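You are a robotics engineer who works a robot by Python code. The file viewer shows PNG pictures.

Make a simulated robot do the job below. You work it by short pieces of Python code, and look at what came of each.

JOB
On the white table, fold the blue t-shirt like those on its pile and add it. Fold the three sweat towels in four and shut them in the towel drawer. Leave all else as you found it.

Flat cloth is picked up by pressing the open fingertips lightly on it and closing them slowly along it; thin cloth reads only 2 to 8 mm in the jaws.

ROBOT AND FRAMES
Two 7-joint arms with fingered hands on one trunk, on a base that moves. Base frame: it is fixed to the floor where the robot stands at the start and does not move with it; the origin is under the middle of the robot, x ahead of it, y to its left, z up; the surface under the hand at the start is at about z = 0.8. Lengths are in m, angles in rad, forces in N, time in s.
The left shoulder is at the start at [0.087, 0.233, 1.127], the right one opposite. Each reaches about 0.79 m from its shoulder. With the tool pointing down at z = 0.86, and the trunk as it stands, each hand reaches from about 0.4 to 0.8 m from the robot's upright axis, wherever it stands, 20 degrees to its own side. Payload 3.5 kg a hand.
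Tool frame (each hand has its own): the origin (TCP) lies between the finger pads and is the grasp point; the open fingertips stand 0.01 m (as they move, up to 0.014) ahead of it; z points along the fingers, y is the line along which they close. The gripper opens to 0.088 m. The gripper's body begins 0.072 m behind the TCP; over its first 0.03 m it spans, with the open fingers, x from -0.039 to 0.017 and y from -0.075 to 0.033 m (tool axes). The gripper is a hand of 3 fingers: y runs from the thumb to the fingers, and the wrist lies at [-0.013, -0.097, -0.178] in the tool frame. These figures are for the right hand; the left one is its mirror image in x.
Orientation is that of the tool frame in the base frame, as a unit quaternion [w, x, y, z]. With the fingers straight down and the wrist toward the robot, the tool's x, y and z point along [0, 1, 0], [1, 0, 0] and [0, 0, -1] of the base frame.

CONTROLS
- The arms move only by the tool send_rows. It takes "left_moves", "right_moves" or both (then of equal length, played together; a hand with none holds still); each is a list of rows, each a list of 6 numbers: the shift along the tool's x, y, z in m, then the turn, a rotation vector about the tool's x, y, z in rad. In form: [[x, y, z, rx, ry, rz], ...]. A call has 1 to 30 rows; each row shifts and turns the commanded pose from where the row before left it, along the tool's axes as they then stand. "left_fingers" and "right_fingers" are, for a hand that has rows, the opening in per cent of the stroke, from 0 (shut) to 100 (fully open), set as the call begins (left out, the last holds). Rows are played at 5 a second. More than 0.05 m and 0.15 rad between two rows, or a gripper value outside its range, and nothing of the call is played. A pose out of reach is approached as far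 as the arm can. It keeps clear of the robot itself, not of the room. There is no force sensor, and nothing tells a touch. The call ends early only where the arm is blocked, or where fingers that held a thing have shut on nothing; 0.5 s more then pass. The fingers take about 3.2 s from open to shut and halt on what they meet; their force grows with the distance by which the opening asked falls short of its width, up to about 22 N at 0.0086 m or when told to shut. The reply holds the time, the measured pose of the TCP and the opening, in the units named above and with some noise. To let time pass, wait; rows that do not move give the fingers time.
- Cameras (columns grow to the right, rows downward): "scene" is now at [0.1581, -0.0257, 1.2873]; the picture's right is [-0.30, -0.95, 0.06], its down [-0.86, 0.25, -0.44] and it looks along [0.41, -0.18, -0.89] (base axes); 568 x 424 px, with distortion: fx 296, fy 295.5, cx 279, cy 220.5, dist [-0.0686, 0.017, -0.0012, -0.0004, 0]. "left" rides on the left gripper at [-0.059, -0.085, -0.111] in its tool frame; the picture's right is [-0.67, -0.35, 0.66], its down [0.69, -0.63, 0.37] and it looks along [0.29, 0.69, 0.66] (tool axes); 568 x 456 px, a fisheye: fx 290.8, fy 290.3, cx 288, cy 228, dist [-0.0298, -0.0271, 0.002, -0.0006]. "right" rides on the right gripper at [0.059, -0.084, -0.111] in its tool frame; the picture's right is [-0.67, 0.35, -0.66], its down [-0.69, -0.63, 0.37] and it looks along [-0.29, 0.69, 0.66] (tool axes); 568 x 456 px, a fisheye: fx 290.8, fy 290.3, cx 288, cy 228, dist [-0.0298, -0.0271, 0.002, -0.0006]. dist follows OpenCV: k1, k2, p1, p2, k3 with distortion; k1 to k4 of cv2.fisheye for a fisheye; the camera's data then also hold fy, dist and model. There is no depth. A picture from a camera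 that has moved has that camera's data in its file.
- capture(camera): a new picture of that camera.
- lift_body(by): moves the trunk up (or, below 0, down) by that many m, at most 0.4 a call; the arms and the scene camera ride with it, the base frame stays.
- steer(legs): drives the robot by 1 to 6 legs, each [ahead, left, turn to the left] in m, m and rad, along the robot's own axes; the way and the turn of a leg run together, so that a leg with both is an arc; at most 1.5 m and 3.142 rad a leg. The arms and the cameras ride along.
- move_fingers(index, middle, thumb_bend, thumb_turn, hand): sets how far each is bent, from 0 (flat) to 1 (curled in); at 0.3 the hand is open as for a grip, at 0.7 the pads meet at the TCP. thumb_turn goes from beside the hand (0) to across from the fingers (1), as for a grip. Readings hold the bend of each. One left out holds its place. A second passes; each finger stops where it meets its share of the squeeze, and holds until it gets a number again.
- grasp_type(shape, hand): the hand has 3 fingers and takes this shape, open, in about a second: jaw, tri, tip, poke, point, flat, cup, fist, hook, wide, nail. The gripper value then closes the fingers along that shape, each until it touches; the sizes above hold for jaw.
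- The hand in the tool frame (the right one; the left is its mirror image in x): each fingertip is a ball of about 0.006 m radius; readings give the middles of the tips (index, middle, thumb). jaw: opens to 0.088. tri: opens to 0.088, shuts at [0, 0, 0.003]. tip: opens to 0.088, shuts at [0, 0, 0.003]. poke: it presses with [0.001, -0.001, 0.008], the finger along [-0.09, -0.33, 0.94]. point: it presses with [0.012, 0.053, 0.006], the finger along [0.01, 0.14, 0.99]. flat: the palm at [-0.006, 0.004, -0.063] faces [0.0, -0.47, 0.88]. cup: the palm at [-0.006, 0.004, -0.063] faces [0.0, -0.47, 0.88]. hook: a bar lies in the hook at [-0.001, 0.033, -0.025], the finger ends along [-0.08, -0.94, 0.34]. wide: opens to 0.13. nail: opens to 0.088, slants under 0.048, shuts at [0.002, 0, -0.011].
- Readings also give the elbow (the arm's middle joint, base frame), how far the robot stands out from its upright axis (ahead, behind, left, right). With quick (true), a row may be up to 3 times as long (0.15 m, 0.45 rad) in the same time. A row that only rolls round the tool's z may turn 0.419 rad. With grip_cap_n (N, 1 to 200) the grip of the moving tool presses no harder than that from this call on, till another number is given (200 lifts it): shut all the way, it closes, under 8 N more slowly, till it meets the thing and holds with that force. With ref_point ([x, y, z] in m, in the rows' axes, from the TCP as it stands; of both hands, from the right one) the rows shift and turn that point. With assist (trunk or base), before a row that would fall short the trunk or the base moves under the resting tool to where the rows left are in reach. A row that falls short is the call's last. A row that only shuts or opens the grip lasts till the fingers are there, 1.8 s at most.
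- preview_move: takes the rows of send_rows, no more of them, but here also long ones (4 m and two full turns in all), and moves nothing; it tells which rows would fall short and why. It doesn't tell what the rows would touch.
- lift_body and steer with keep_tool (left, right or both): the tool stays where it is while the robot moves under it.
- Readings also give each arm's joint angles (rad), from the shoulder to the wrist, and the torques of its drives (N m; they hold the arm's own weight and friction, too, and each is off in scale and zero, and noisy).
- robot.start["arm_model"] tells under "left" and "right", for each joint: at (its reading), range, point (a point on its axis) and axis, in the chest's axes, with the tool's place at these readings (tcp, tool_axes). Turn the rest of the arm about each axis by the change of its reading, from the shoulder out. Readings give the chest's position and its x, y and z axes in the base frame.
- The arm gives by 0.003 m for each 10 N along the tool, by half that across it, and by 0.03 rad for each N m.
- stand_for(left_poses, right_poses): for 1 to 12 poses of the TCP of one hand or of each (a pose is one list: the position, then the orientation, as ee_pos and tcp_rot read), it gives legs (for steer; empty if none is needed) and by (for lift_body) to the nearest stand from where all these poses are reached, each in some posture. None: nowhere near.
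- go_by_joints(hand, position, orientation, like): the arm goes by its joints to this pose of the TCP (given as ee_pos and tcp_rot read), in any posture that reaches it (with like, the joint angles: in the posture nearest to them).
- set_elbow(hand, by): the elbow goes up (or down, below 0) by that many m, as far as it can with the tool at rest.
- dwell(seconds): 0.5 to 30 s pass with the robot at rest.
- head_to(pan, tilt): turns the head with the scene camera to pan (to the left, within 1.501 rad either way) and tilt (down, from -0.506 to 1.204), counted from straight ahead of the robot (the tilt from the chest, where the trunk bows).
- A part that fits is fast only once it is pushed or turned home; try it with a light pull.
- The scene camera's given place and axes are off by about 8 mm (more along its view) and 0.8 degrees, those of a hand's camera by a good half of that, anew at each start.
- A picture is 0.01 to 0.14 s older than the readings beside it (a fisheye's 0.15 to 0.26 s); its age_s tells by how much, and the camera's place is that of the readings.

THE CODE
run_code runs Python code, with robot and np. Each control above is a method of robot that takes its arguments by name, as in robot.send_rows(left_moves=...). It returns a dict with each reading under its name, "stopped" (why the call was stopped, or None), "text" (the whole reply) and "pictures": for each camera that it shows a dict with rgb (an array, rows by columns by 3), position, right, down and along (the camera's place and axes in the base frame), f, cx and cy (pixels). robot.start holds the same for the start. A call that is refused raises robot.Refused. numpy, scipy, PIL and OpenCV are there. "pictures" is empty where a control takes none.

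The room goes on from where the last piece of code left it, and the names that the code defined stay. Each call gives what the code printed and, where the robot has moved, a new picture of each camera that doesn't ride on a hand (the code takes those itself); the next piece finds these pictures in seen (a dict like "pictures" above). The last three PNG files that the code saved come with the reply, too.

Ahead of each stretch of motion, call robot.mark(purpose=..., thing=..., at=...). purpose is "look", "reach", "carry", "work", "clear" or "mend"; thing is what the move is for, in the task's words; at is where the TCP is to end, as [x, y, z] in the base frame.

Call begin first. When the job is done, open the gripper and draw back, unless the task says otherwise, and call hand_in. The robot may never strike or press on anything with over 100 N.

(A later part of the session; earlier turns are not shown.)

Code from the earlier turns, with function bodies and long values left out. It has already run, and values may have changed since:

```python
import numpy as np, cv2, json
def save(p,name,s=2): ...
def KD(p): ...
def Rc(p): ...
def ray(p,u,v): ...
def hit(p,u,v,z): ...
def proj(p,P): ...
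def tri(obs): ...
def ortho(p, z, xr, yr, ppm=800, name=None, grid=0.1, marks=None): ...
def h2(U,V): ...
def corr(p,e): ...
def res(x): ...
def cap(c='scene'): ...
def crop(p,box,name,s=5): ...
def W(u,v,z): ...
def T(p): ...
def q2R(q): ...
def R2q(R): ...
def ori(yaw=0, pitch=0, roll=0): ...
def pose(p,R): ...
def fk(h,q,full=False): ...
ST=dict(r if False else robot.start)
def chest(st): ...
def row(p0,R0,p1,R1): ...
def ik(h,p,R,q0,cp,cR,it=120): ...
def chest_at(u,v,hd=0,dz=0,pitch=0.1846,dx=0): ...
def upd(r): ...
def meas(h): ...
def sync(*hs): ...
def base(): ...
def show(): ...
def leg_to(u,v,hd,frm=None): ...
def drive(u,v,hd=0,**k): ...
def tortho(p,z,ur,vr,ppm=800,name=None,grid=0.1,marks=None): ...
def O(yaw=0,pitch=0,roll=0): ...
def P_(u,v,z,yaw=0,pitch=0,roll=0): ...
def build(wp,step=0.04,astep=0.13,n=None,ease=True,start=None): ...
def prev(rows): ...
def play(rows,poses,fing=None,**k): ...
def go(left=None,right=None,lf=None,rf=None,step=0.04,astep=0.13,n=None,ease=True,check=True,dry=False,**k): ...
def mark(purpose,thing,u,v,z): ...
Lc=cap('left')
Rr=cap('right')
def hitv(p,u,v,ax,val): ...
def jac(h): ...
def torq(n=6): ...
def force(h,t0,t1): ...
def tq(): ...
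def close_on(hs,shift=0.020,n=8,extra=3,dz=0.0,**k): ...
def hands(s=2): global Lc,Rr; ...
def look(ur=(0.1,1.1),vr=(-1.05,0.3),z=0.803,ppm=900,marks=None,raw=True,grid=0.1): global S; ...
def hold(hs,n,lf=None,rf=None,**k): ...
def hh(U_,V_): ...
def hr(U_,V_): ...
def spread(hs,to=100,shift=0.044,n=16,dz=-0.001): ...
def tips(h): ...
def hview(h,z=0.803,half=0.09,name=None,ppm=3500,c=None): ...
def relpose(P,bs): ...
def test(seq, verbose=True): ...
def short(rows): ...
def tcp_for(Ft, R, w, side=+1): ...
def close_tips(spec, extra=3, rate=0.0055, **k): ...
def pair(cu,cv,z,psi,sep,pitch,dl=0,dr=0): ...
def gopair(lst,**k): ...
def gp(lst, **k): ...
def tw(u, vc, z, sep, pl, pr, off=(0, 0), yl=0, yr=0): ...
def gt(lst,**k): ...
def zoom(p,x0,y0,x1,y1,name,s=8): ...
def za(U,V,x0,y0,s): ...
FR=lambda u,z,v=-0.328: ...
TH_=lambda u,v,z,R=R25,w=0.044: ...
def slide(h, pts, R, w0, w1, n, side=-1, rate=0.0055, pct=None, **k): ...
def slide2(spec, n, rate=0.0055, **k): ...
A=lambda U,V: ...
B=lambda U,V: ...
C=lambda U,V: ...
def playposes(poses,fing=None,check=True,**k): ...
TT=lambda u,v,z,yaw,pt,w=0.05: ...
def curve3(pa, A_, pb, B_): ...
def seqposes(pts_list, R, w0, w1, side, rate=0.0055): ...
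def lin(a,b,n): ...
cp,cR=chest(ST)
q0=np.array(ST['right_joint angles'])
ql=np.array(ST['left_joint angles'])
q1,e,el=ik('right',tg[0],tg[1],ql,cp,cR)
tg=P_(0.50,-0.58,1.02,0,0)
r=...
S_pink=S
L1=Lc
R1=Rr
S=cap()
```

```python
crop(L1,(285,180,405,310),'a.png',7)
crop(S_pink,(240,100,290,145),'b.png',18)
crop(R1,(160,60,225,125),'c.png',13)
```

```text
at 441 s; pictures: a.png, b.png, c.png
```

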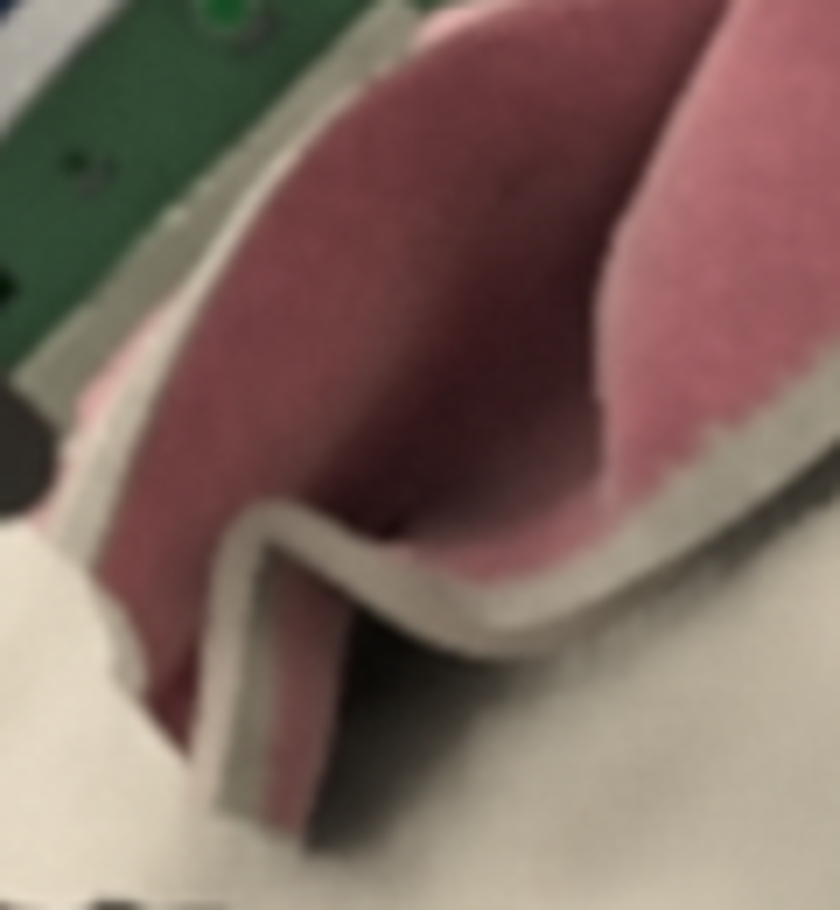

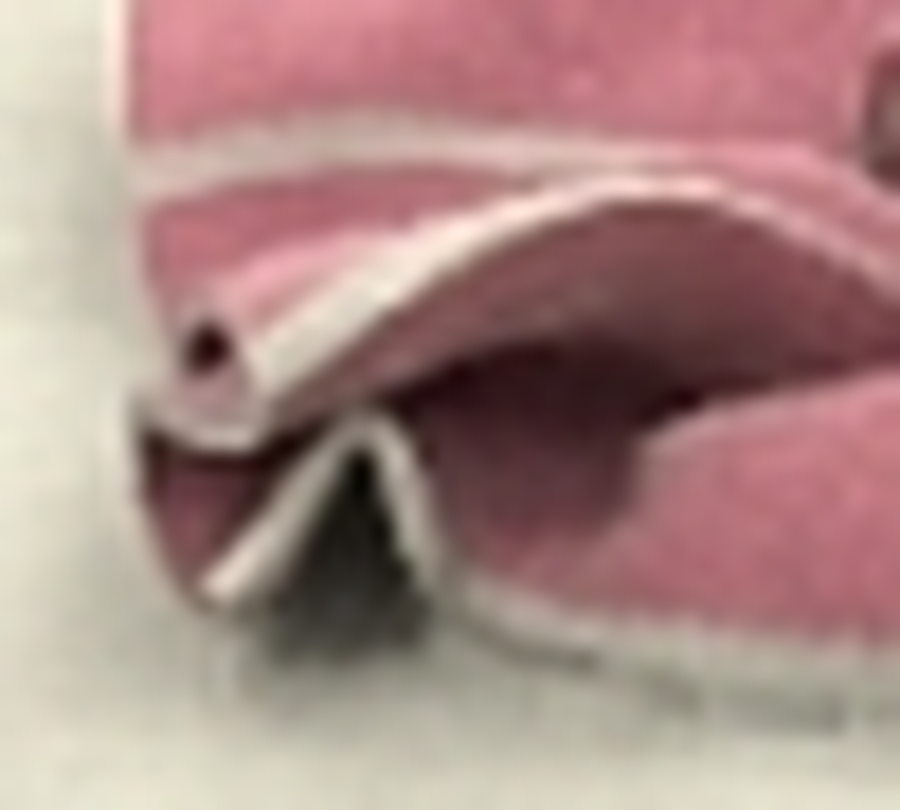

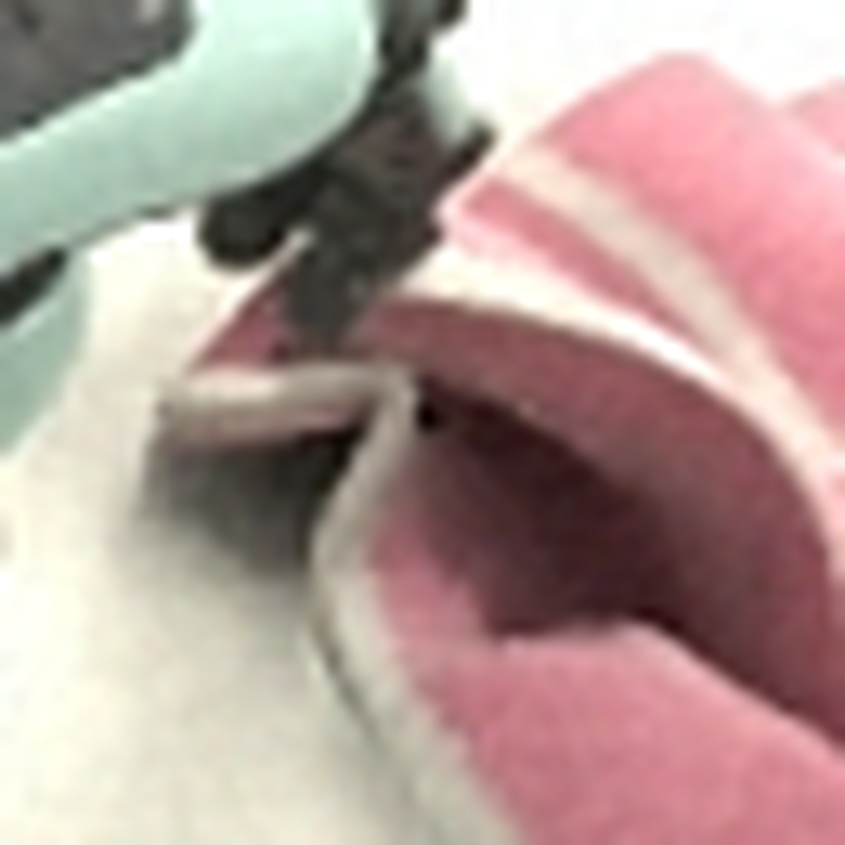

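```python
a=lambda U,V:(L1,*za(U,V,285,180,7)); b=lambda U,V:(S_pink,*za(U,V,240,100,18)); c=lambda U,V:(R1,*za(U,V,160,60,13))
for nm,obs in dict(top=[a(265,520),b(362,425),c(400,380)],corner=[a(205,800),b(215,595),c(165,400)],foot=[a(490,630),b(470,605),c(335,560)],
                   flapL=[a(85,560),b(255,375)],flapTop=[a(370,70),b(650,188),c(770,430)]).items():
    X,e=tri(obs); print(nm,np.round(T(X),4),np.round(e,4))
    X,e=tri(obs[:2]); print('   ',np.round(T(X),4),np.round(e,4))
print('foot on table',hitv(L1,*za(303,845,285,180,7),2,0.801))
# right corner
X,e=tri([(L1,*h2(1025,218)),(S,*za(940,478,235,80,9)),(R1,*hr(1238,270)[-2:])]); print(T(X),e)
print(np.round(tips('left'),4))
```

```text
top [ 0.7984 -0.7603  0.8345] [0.0007 0.0006 0.0009]
    [ 0.7961 -0.7604  0.8354] [0.0002 0.0002]
corner [ 0.7766 -0.741   0.8242] [0.0011 0.0007 0.0016]
    [ 0.7747 -0.7407  0.8255] [0.0001 0.0001]
foot [ 0.785  -0.7724  0.8151] [0.0021 0.0019 0.0022]
    [ 0.7789 -0.7732  0.8178] [0.0014 0.0014]
flapL [ 0.7906 -0.7468  0.8479] [0.0008 0.0008]
    [ 0.7906 -0.7468  0.8479] [0.0008 0.0008]
flapTop [ 0.8181 -0.8002  0.8559] [0.0007 0.0001 0.0008]
    [ 0.8171 -0.7998  0.8565] [0.0002 0.0002]
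foot on table [ 0.8009 -0.7326  0.801 ]
[ 0.7902 -0.9544  0.8064] [0.0005049853346167345, 0.0013850409687570968, 0.000938407091299575]
[[ 0.7585 -0.7587  0.8663]
 [ 0.7576 -0.7447  0.8669]
 [ 0.7149 -0.7528  0.8376]]
at 441 s; pictures: none, as the robot has not moved
```

```python
RP=O(20,35); w=0.026
F=lambda u,v,z: tcp_for((u,v,z),RP,w,+1)
wp=[F(0.768,-0.737,0.848),F(0.783,-0.736,0.838)]
go(left=wp+[F(0.795,-0.739,0.833),F(0.806,-0.744,0.829)],dry=True)
mark('reach','pink towel',0.79,-0.75,0.82)
go(left=wp,lf=w/0.088*100,n=7)
show(); print(np.round(tips('left'),4)); hands(); crop(Lc,(240,170,420,330),'a.png',5); crop(Rr,(150,50,235,135),'c.png',10)
```

```text
6 every row is in reach
t 442.4 base [ 0.046 -0.809] -0.007 chest [ 0.072 -0.81   1.115] pitch 0.184
  left [ 0.7669 -0.7406  0.8291] cmd [ 0.7668 -0.7419  0.8296] w 0.0252 z [ 0.54  0.2  -0.82] y [0.77 0.28 0.57] elb [ 0.39 -0.59  0.96] q [ 1.19  0.23 -0.96  0.98  0.09 -1.44  1.96]
  right [ 0.5091 -0.9669  1.0199] cmd [ 0.5091 -0.9672  1.0199] w 0.0548 z [ 0.  0. -1.] y [ 1.   -0.01  0.  ] elb [ 0.36 -1.24  1.1 ] q [ 1.33  1.06 -0.7   2.27  1.87 -2.24  2.1 ]
[[ 0.785  -0.7393  0.8372]
 [ 0.7799 -0.7257  0.8385]
 [ 0.7535 -0.7458  0.8158]]
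at 442 s; pictures: scene, h.png, a.png, c.png
```

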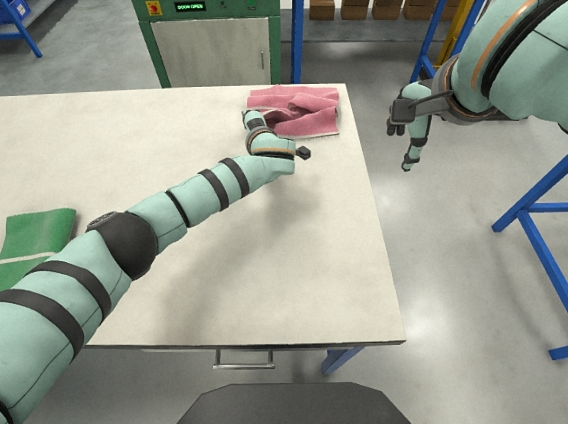

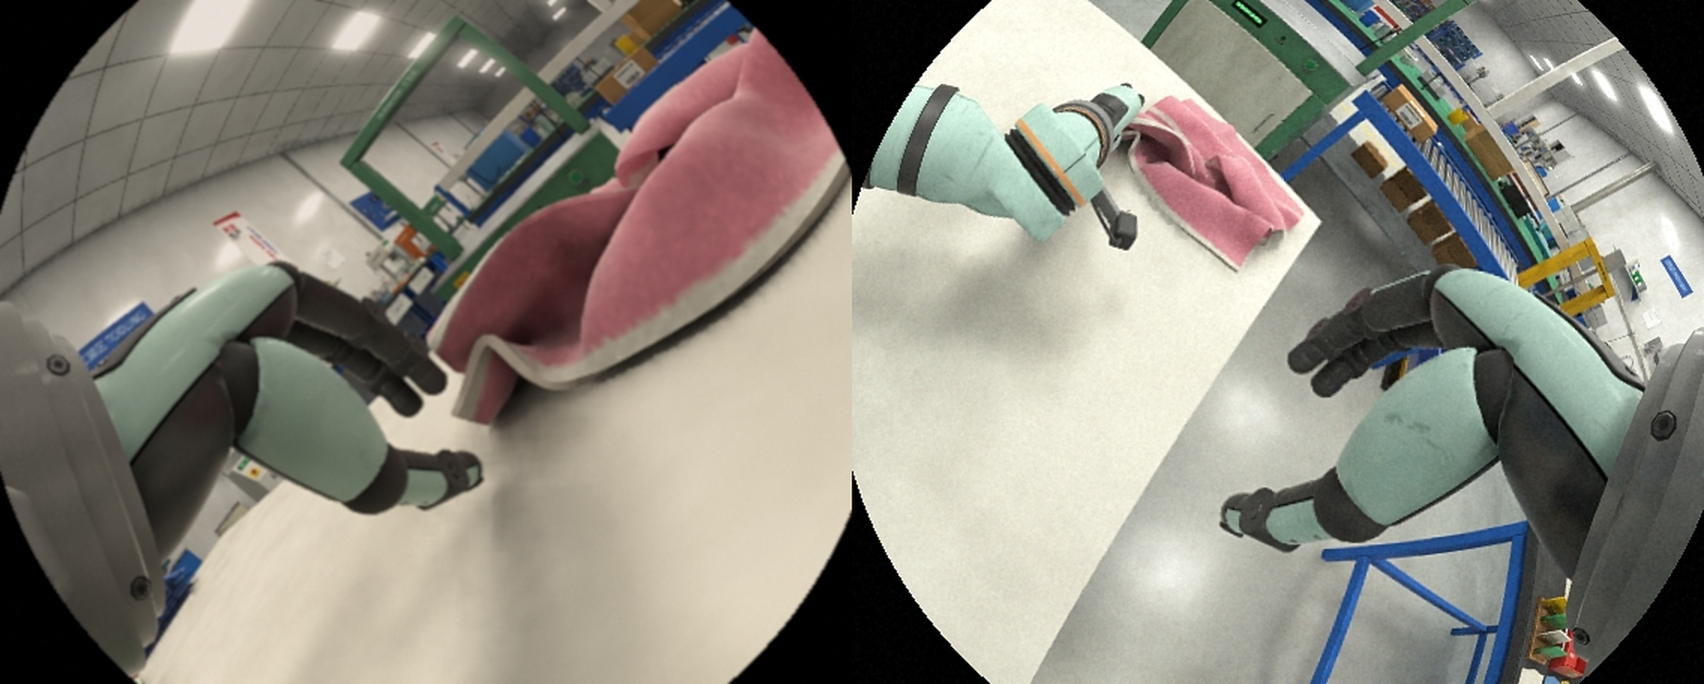

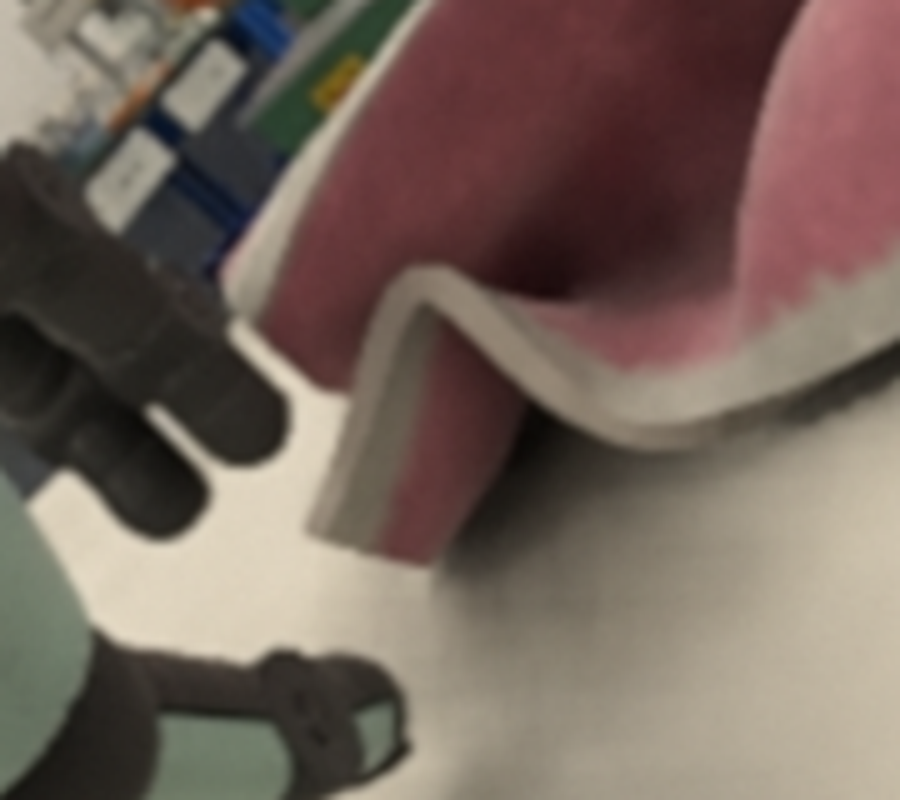

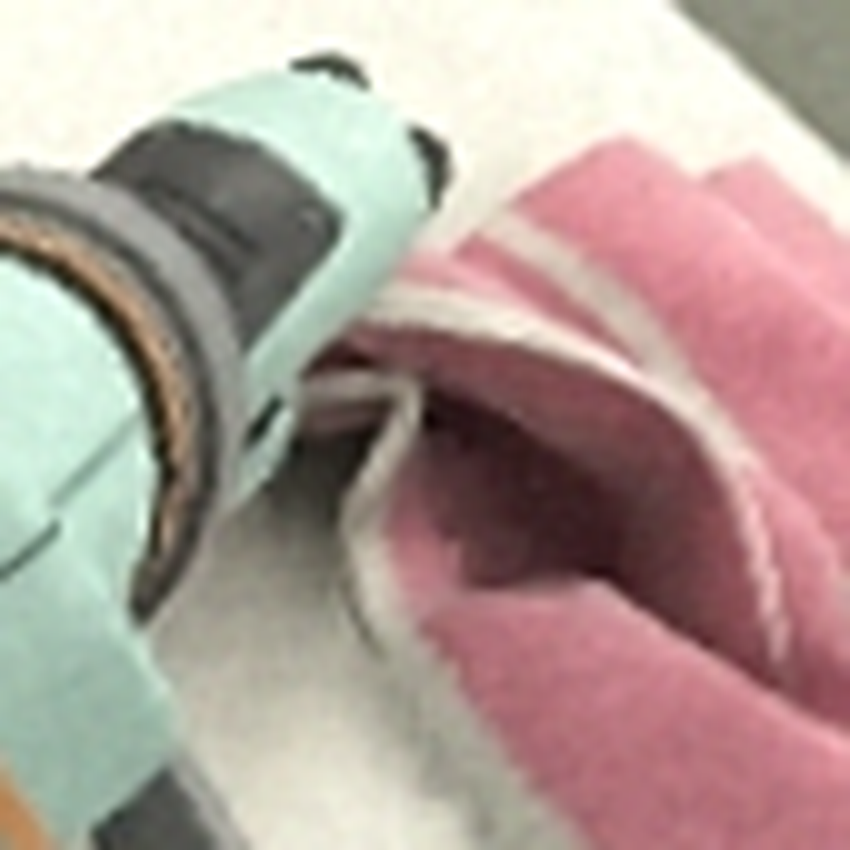

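```python
L2=Lc; R2=Rr
a=lambda U,V:(L2,*za(U,V,240,170,5)); c=lambda U,V:(R2,*za(U,V,150,50,10)); a1=lambda U,V:(L1,*za(U,V,285,180,7))
X,e=tri([a(430,280),c(408,382)]); print('top',T(X),e)
X,e=tri([a(312,528),a1(200,802)]); print('corner (if it stayed)',T(X),e)
print('corner at z .825',hitv(*a(312,528),2,0.825),'at v -.742',hitv(*a(312,528),1,-0.742))
print('foot',hitv(*a(432,565),2,0.801))
for t in tips('left'): 
    q=proj(L2,W(*t)); print(np.round((np.array(q).ravel()[:2]-[240,170])*5))
for t in [(0.775,-0.741,0.825),(0.797,-0.760,0.835),(0.801,-0.733,0.801)]:
    q=proj(L2,W(*t)); print(np.round((np.array(q).ravel()[:2]-[240,170])*5))
```

```text
top [ 0.8053 -0.7583  0.8322] [0.0006836733144879848, 0.0006836733144877107]
corner (if it stayed) [ 0.7826 -0.7371  0.8234] [0.0011445370857751814, 0.0011445370857750055]
corner at z .825 [ 0.7817 -0.7385  0.825 ] at v -.742 [ 0.7778 -0.742   0.8266]
foot [ 0.8049 -0.7266  0.801 ]
[244. 437.]
[153. 511.]
[344. 733.]
[307. 555.]
[403. 297.]
[457. 562.]
at 442 s; pictures: none, as the robot has not moved
```

```python
go(left=[F(0.794,-0.739,0.833),F(0.807,-0.745,0.8285)],n=4,ease=False)
show(); print(np.round(tips('left'),4)); hands(); crop(Lc,(240,170,420,330),'a.png',5); crop(Rr,(150,50,235,135),'c.png',10)
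```

```text
t 443.7 base [ 0.046 -0.809] -0.007 chest [ 0.071 -0.81   1.115] pitch 0.184
  left [ 0.7918 -0.7503  0.8208] cmd [ 0.7908 -0.7509  0.8201] w 0.0251 z [ 0.54  0.2  -0.82] y [0.77 0.28 0.57] elb [ 0.39 -0.63  0.98] q [ 1.29  0.13 -1.    0.68  0.05 -1.26  1.97]
  right [ 0.5091 -0.9671  1.0199] cmd [ 0.5091 -0.9672  1.0199] w 0.0548 z [ 0.  0. -1.] y [ 1.   -0.01  0.  ] elb [ 0.36 -1.24  1.1 ] q [ 1.33  1.06 -0.7   2.27  1.87 -2.24  2.1 ]
[[ 0.8099 -0.749   0.8289]
 [ 0.8048 -0.7354  0.8302]
 [ 0.7791 -0.755   0.8071]]
at 444 s; pictures: scene, h.png, a.png, c.png
```

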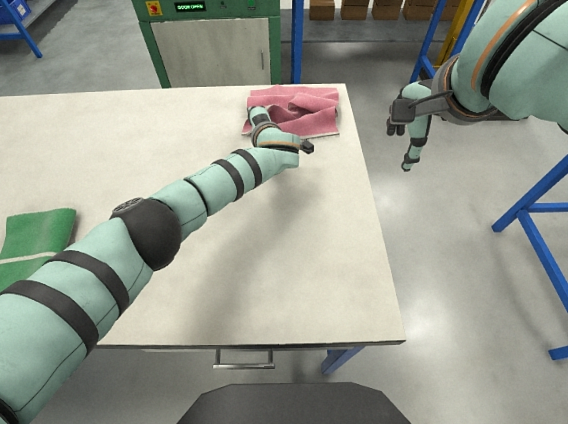

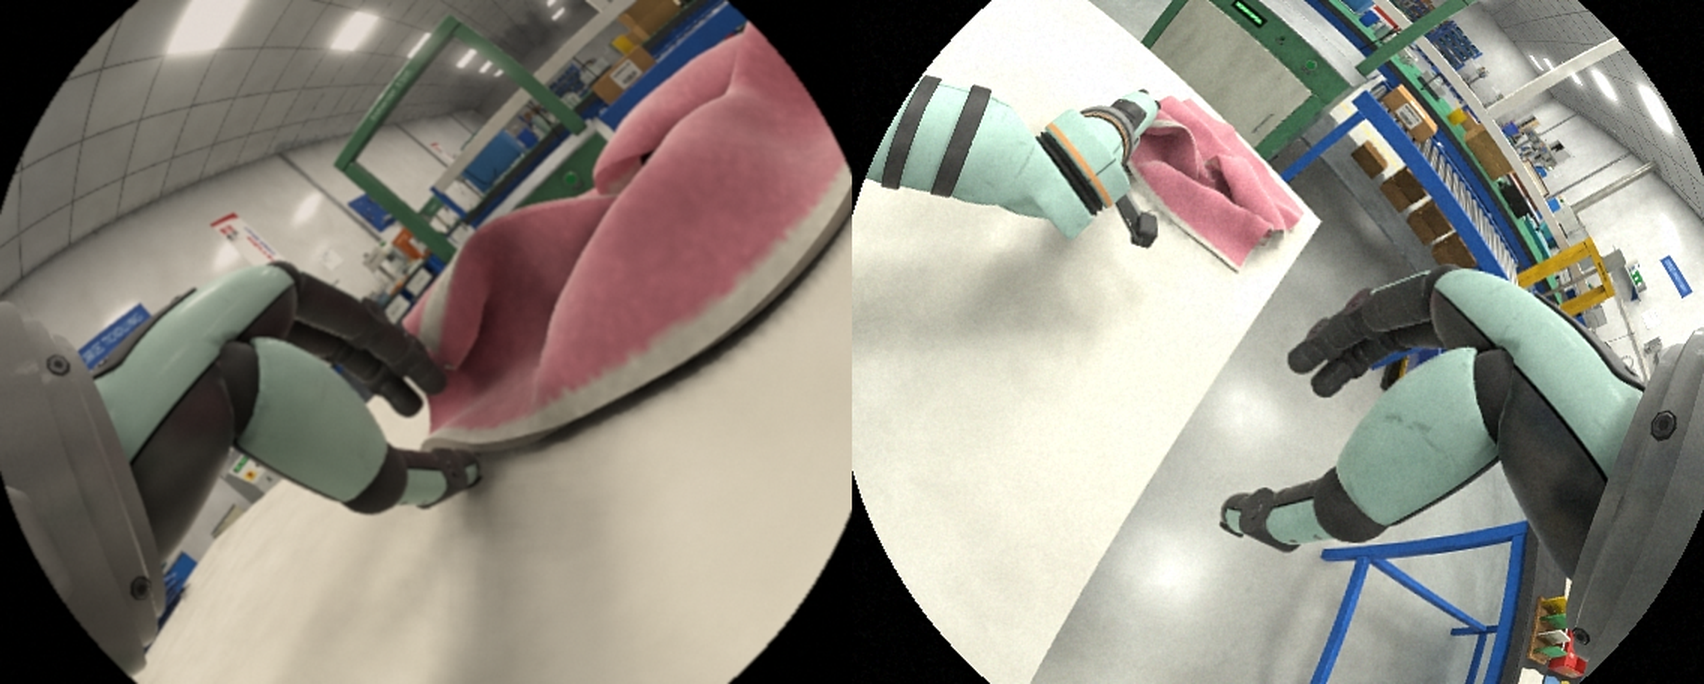

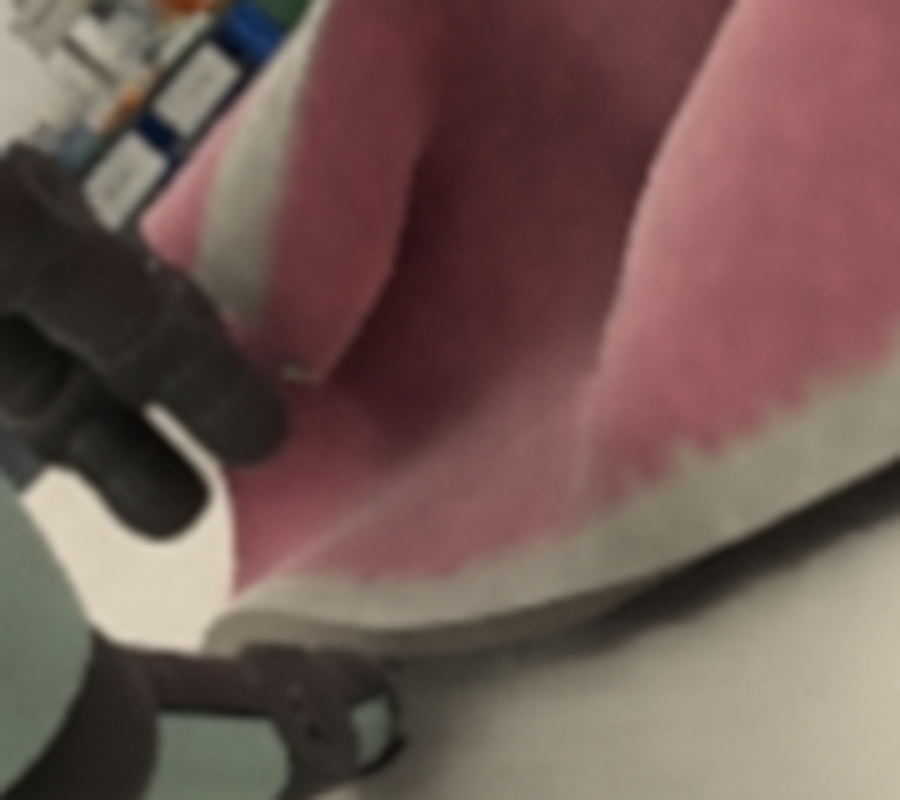

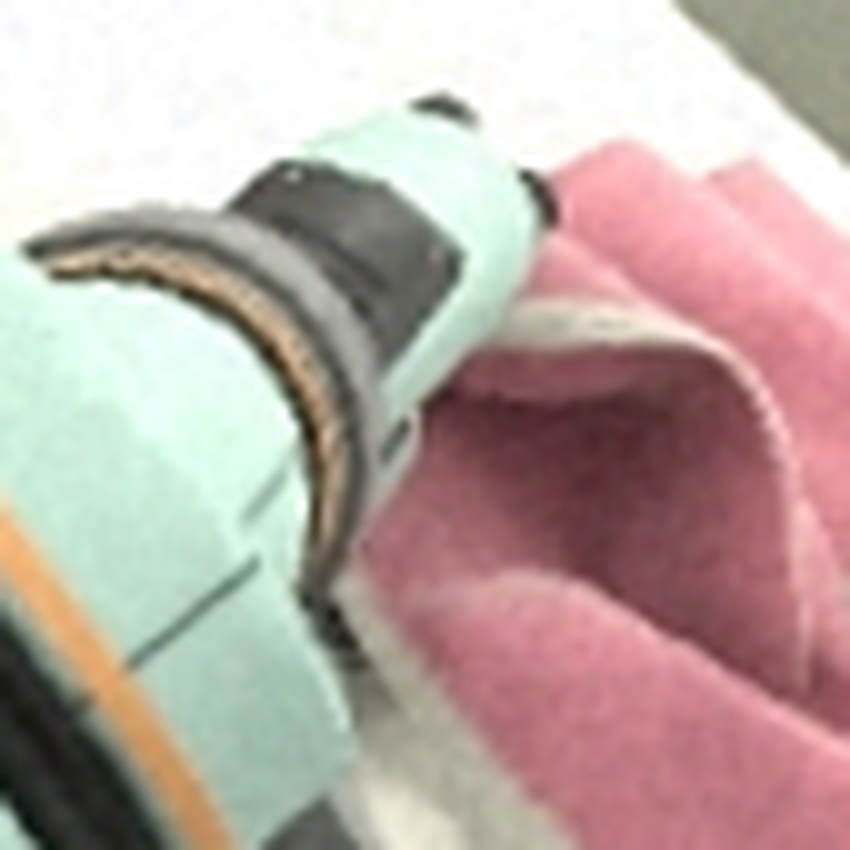

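```python
L3=Lc;R3=Rr
S=cap(); crop(S,(225,90,305,160),'b.png',12)
tortho(S,0.812,(0.7,0.9),(-0.85,-0.65),4000,'o.png',0.02,None)
a=lambda U,V:(L3,*za(U,V,240,170,5))
for U,V in [(207,645),(235,600),(300,612),(400,625),(500,610),(600,575),(800,490),(400,655),(620,595),(700,590),(850,515)]:
    print((U,V),[np.round(hitv(*a(U,V),2,z),3).tolist() for z in (0.801,0.808,0.815,0.822)])
crop(L3,(200,230,380,350),'a.png',6)
```

```text
(207, 645) [[0.83, -0.695, 0.801], [0.815, -0.712, 0.808], [0.799, -0.73, 0.815], [0.783, -0.747, 0.822]]
(235, 600) [[0.839, -0.697, 0.801], [0.822, -0.715, 0.808], [0.806, -0.732, 0.815], [0.789, -0.749, 0.822]]
(300, 612) [[0.823, -0.721, 0.801], [0.808, -0.735, 0.808], [0.793, -0.75, 0.815], [0.778, -0.765, 0.822]]
(400, 625) [[0.805, -0.747, 0.801], [0.792, -0.759, 0.808], [0.779, -0.771, 0.815], [0.766, -0.783, 0.822]]
(500, 610) [[0.796, -0.766, 0.801], [0.784, -0.776, 0.808], [0.773, -0.786, 0.815], [0.761, -0.795, 0.822]]
(600, 575) [[0.792, -0.781, 0.801], [0.781, -0.789, 0.808], [0.769, -0.797, 0.815], [0.758, -0.805, 0.822]]
(800, 490) [[0.787, -0.806, 0.801], [0.776, -0.811, 0.808], [0.765, -0.816, 0.815], [0.754, -0.822, 0.822]]
(400, 655) [[0.799, -0.749, 0.801], [0.787, -0.761, 0.808], [0.774, -0.773, 0.815], [0.762, -0.784, 0.822]]
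(620, 595) [[0.787, -0.784, 0.801], [0.776, -0.792, 0.808], [0.765, -0.8, 0.815], [0.755, -0.808, 0.822]]
(700, 590) [[0.781, -0.795, 0.801], [0.771, -0.801, 0.808], [0.761, -0.808, 0.815], [0.751, -0.815, 0.822]]
(850, 515) [[0.78, -0.811, 0.801], [0.77, -0.816, 0.808], [0.76, -0.821, 0.815], [0.749, -0.825, 0.822]]
at 444 s; pictures: b.png, o.png, a.png
```

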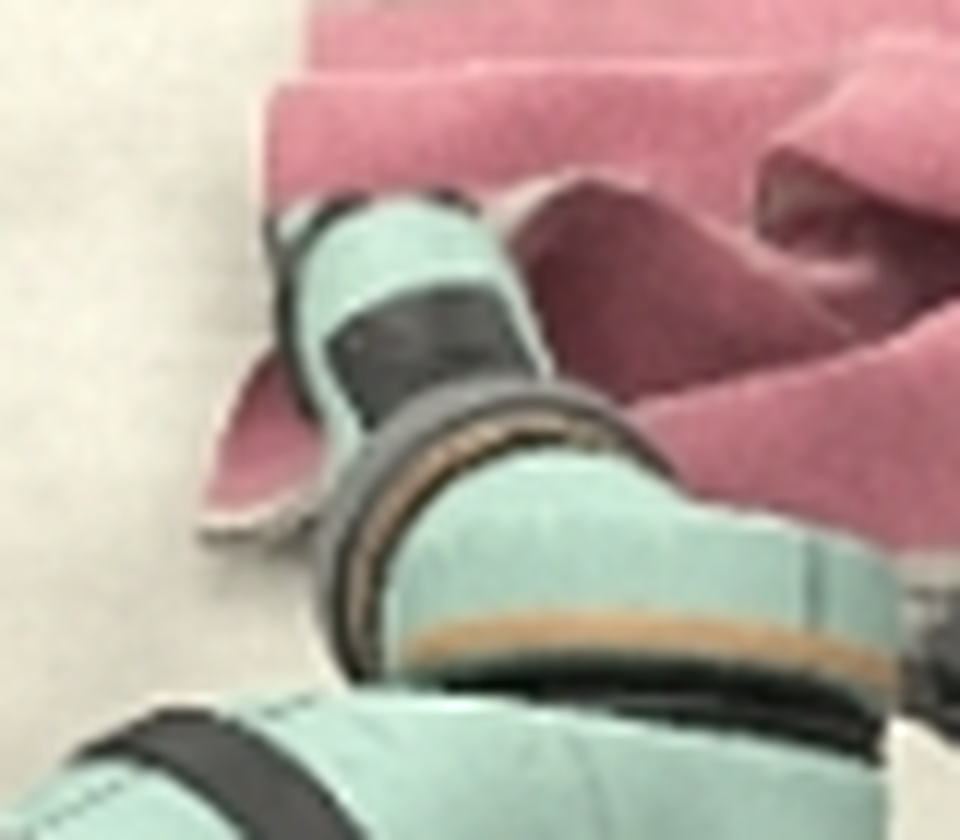

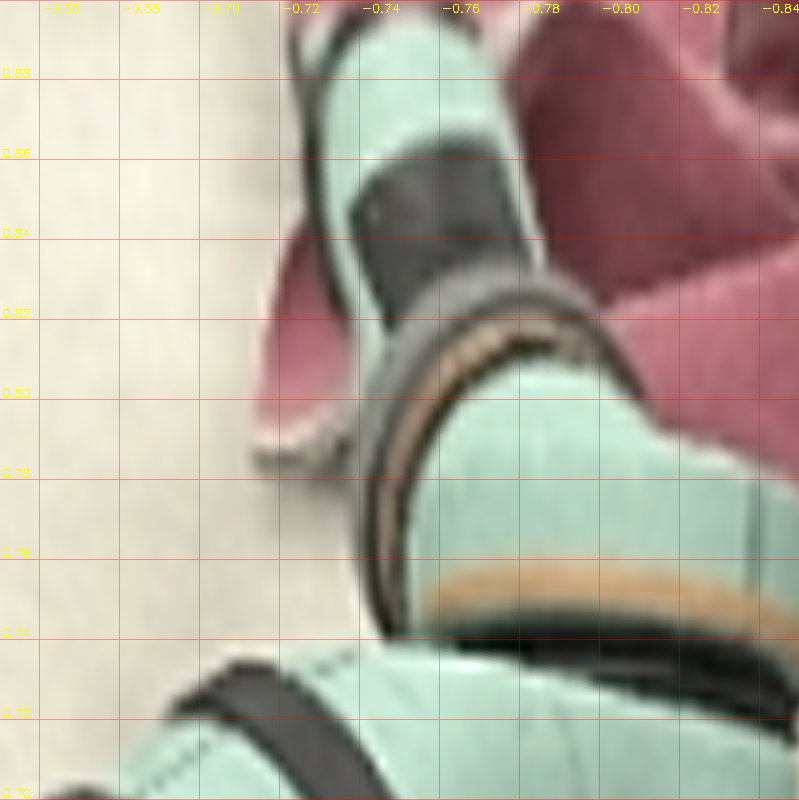

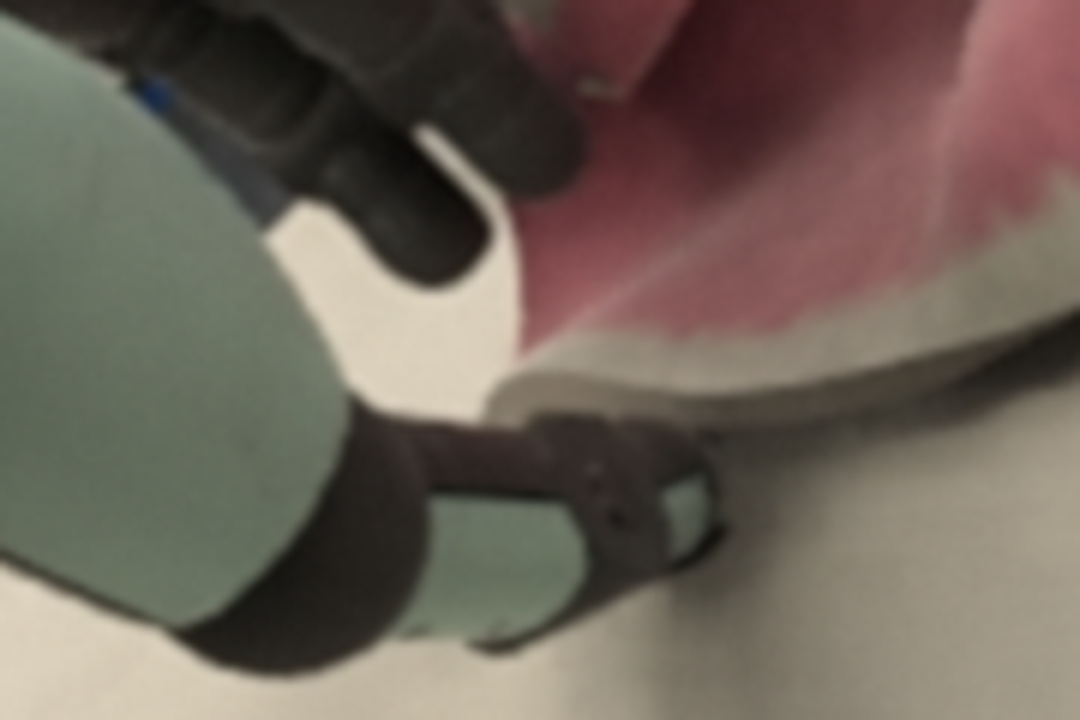

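```python
RP2=O(10,35)
go(left=[tcp_for((0.785,-0.742,0.8068),RP2,0.025,-1)],n=3,ease=False)
hands(); crop(Lc,(200,200,380,350),'a.png',5); print(np.round(tips('left'),4)); show()
```

```text
[[ 0.8167 -0.7402  0.8286]
 [ 0.8139 -0.726   0.8299]
 [ 0.7851 -0.7414  0.8078]]
t 444.7 base [ 0.046 -0.809] -0.007 chest [ 0.071 -0.81   1.115] pitch 0.184
  left [ 0.7986 -0.7384  0.8204] cmd [ 0.7982 -0.7397  0.8199] w 0.0269 z [ 0.57  0.11 -0.82] y [0.8  0.15 0.58] elb [ 0.4  -0.58  0.98] q [ 1.27  0.29 -1.1   0.85  0.08 -1.1   1.9 ]
  right [ 0.5089 -0.9668  1.0201] cmd [ 0.5091 -0.9672  1.0199] w 0.0548 z [ 0.  0. -1.] y [ 1.   -0.01  0.  ] elb [ 0.36 -1.24  1.1 ] q [ 1.33  1.06 -0.7   2.27  1.87 -2.24  2.1 ]
at 445 s; pictures: scene, h.png, a.png
```

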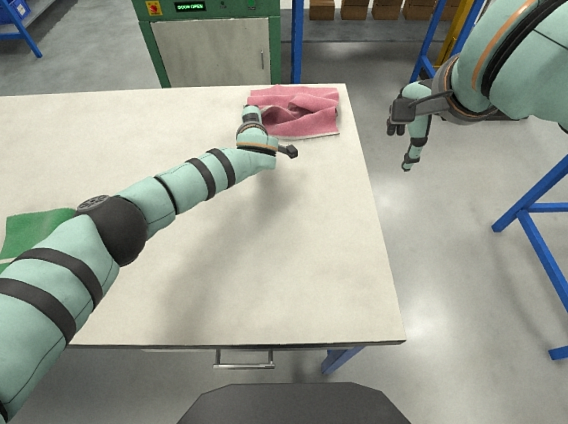

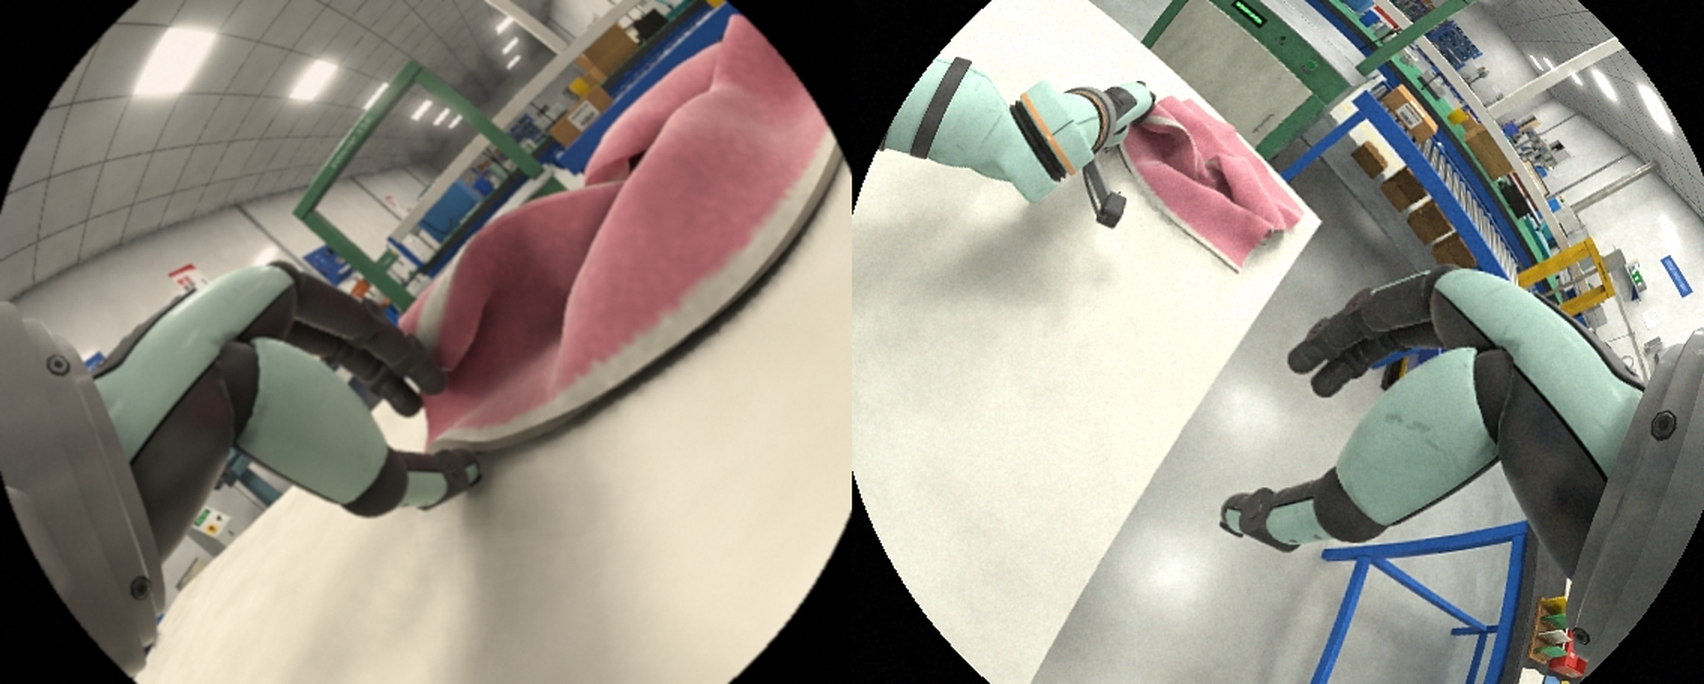

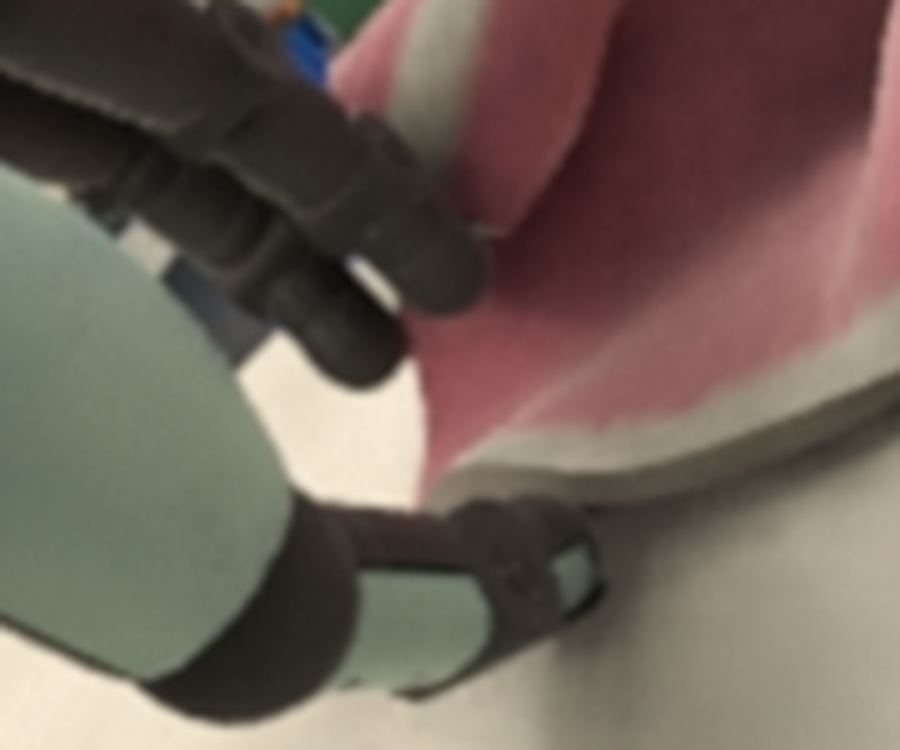

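```python
L4=Lc;R4=Rr
S=cap(); tortho(S,0.812,(0.7,0.9),(-0.85,-0.65),4000,'o.png',0.02,None)
crop(R4,(150,60,225,135),'c.png',12)
a=lambda U,V:(L4,*za(U,V,200,200,5))
for U,V in [(420,505),(450,467),(520,465),(600,475),(700,455),(800,415),(620,505),(420,400)]:
    print((U,V),[np.round(hitv(*a(U,V),2,z),3).tolist() for z in (0.801,0.808,0.815,0.822)])
```

```text
(420, 505) [[0.839, -0.696, 0.801], [0.821, -0.71, 0.808], [0.803, -0.724, 0.815], [0.785, -0.739, 0.822]]
(450, 467) [[0.844, -0.701, 0.801], [0.826, -0.715, 0.808], [0.807, -0.729, 0.815], [0.788, -0.742, 0.822]]
(520, 465) [[0.829, -0.72, 0.801], [0.812, -0.732, 0.808], [0.795, -0.743, 0.815], [0.778, -0.755, 0.822]]
(600, 475) [[0.811, -0.738, 0.801], [0.796, -0.748, 0.808], [0.781, -0.757, 0.815], [0.767, -0.767, 0.822]]
(700, 455) [[0.8, -0.755, 0.801], [0.787, -0.763, 0.808], [0.773, -0.771, 0.815], [0.759, -0.778, 0.822]]
(800, 415) [[0.795, -0.769, 0.801], [0.781, -0.775, 0.808], [0.768, -0.781, 0.815], [0.755, -0.788, 0.822]]
(620, 505) [[0.802, -0.743, 0.801], [0.788, -0.752, 0.808], [0.774, -0.761, 0.815], [0.76, -0.77, 0.822]]
(420, 400) [[0.88, -0.682, 0.801], [0.857, -0.698, 0.808], [0.835, -0.714, 0.815], [0.812, -0.73, 0.822]]
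at 445 s; pictures: o.png, c.png
```

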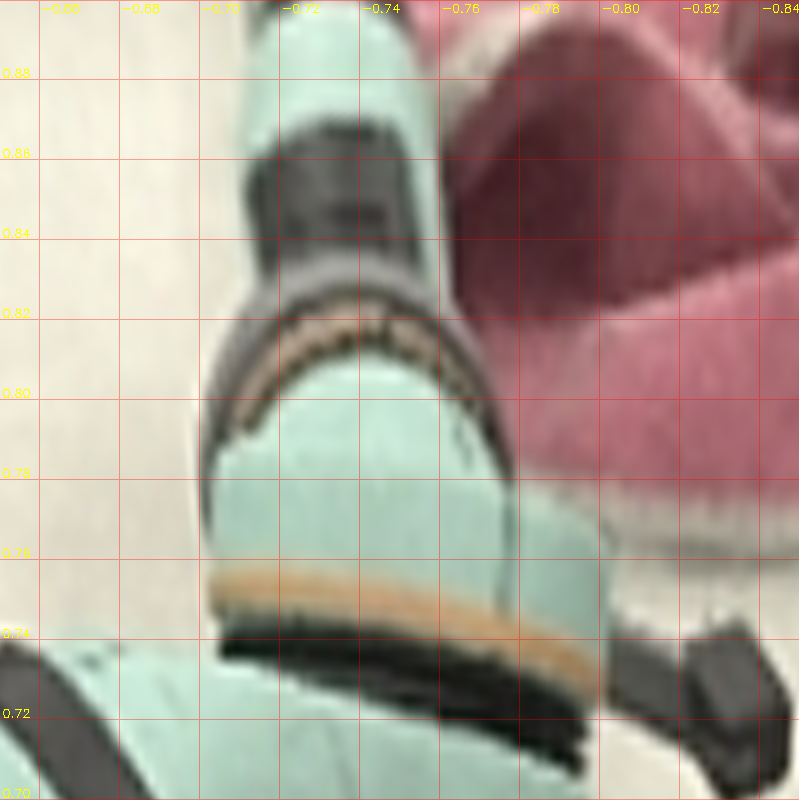

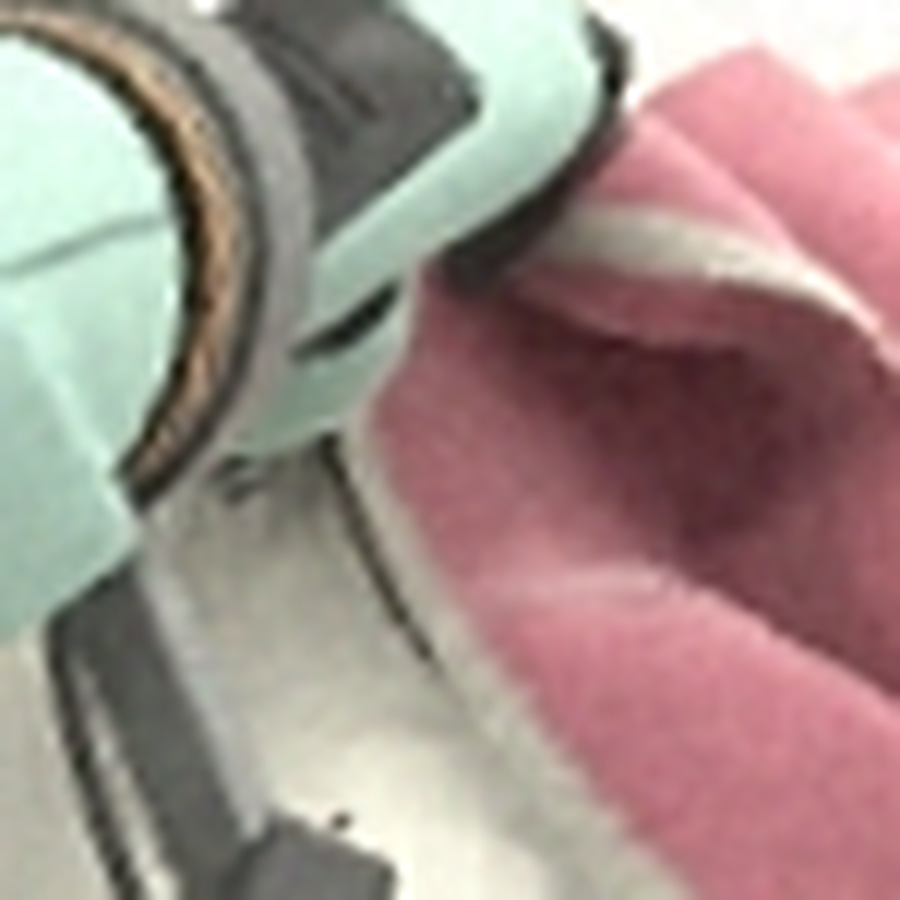

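```python
r=close_tips({'left':((0.785,-0.742,0.8066),(0.805,-0.739,0.8066),RP2,0.026,-1)},extra=4,grip_cap_n=13)
hands(); crop(Lc,(200,200,380,350),'a.png',5); print(np.round(tips('left'),4), np.round(ST['left_fingertips'],4)); show()
```

```text
[[ 0.8086 -0.7406  0.8104]
 [ 0.8097 -0.7269  0.8112]
 [ 0.8083 -0.7345  0.812 ]] [[-0.0039 -0.0021  0.0021]
 [ 0.0094  0.0013  0.0035]
 [ 0.0022 -0.0005  0.0012]]
t 447.6 base [ 0.046 -0.809] -0.007 chest [ 0.072 -0.81   1.115] pitch 0.185
  left [ 0.8084 -0.7367  0.8133] cmd [ 0.809  -0.7383  0.8131] w 0.0 z [ 0.57  0.11 -0.82] y [0.8  0.15 0.58] elb [ 0.4  -0.59  0.99] q [ 1.29  0.25 -1.12  0.74  0.05 -1.02  1.91]
  right [ 0.5091 -0.9669  1.02  ] cmd [ 0.5091 -0.9672  1.0199] w 0.0548 z [ 0.  0. -1.] y [ 1.   -0.01  0.  ] elb [ 0.36 -1.24  1.1 ] q [ 1.33  1.06 -0.7   2.27  1.87 -2.24  2.1 ]
at 448 s; pictures: scene, h.png, a.png
```

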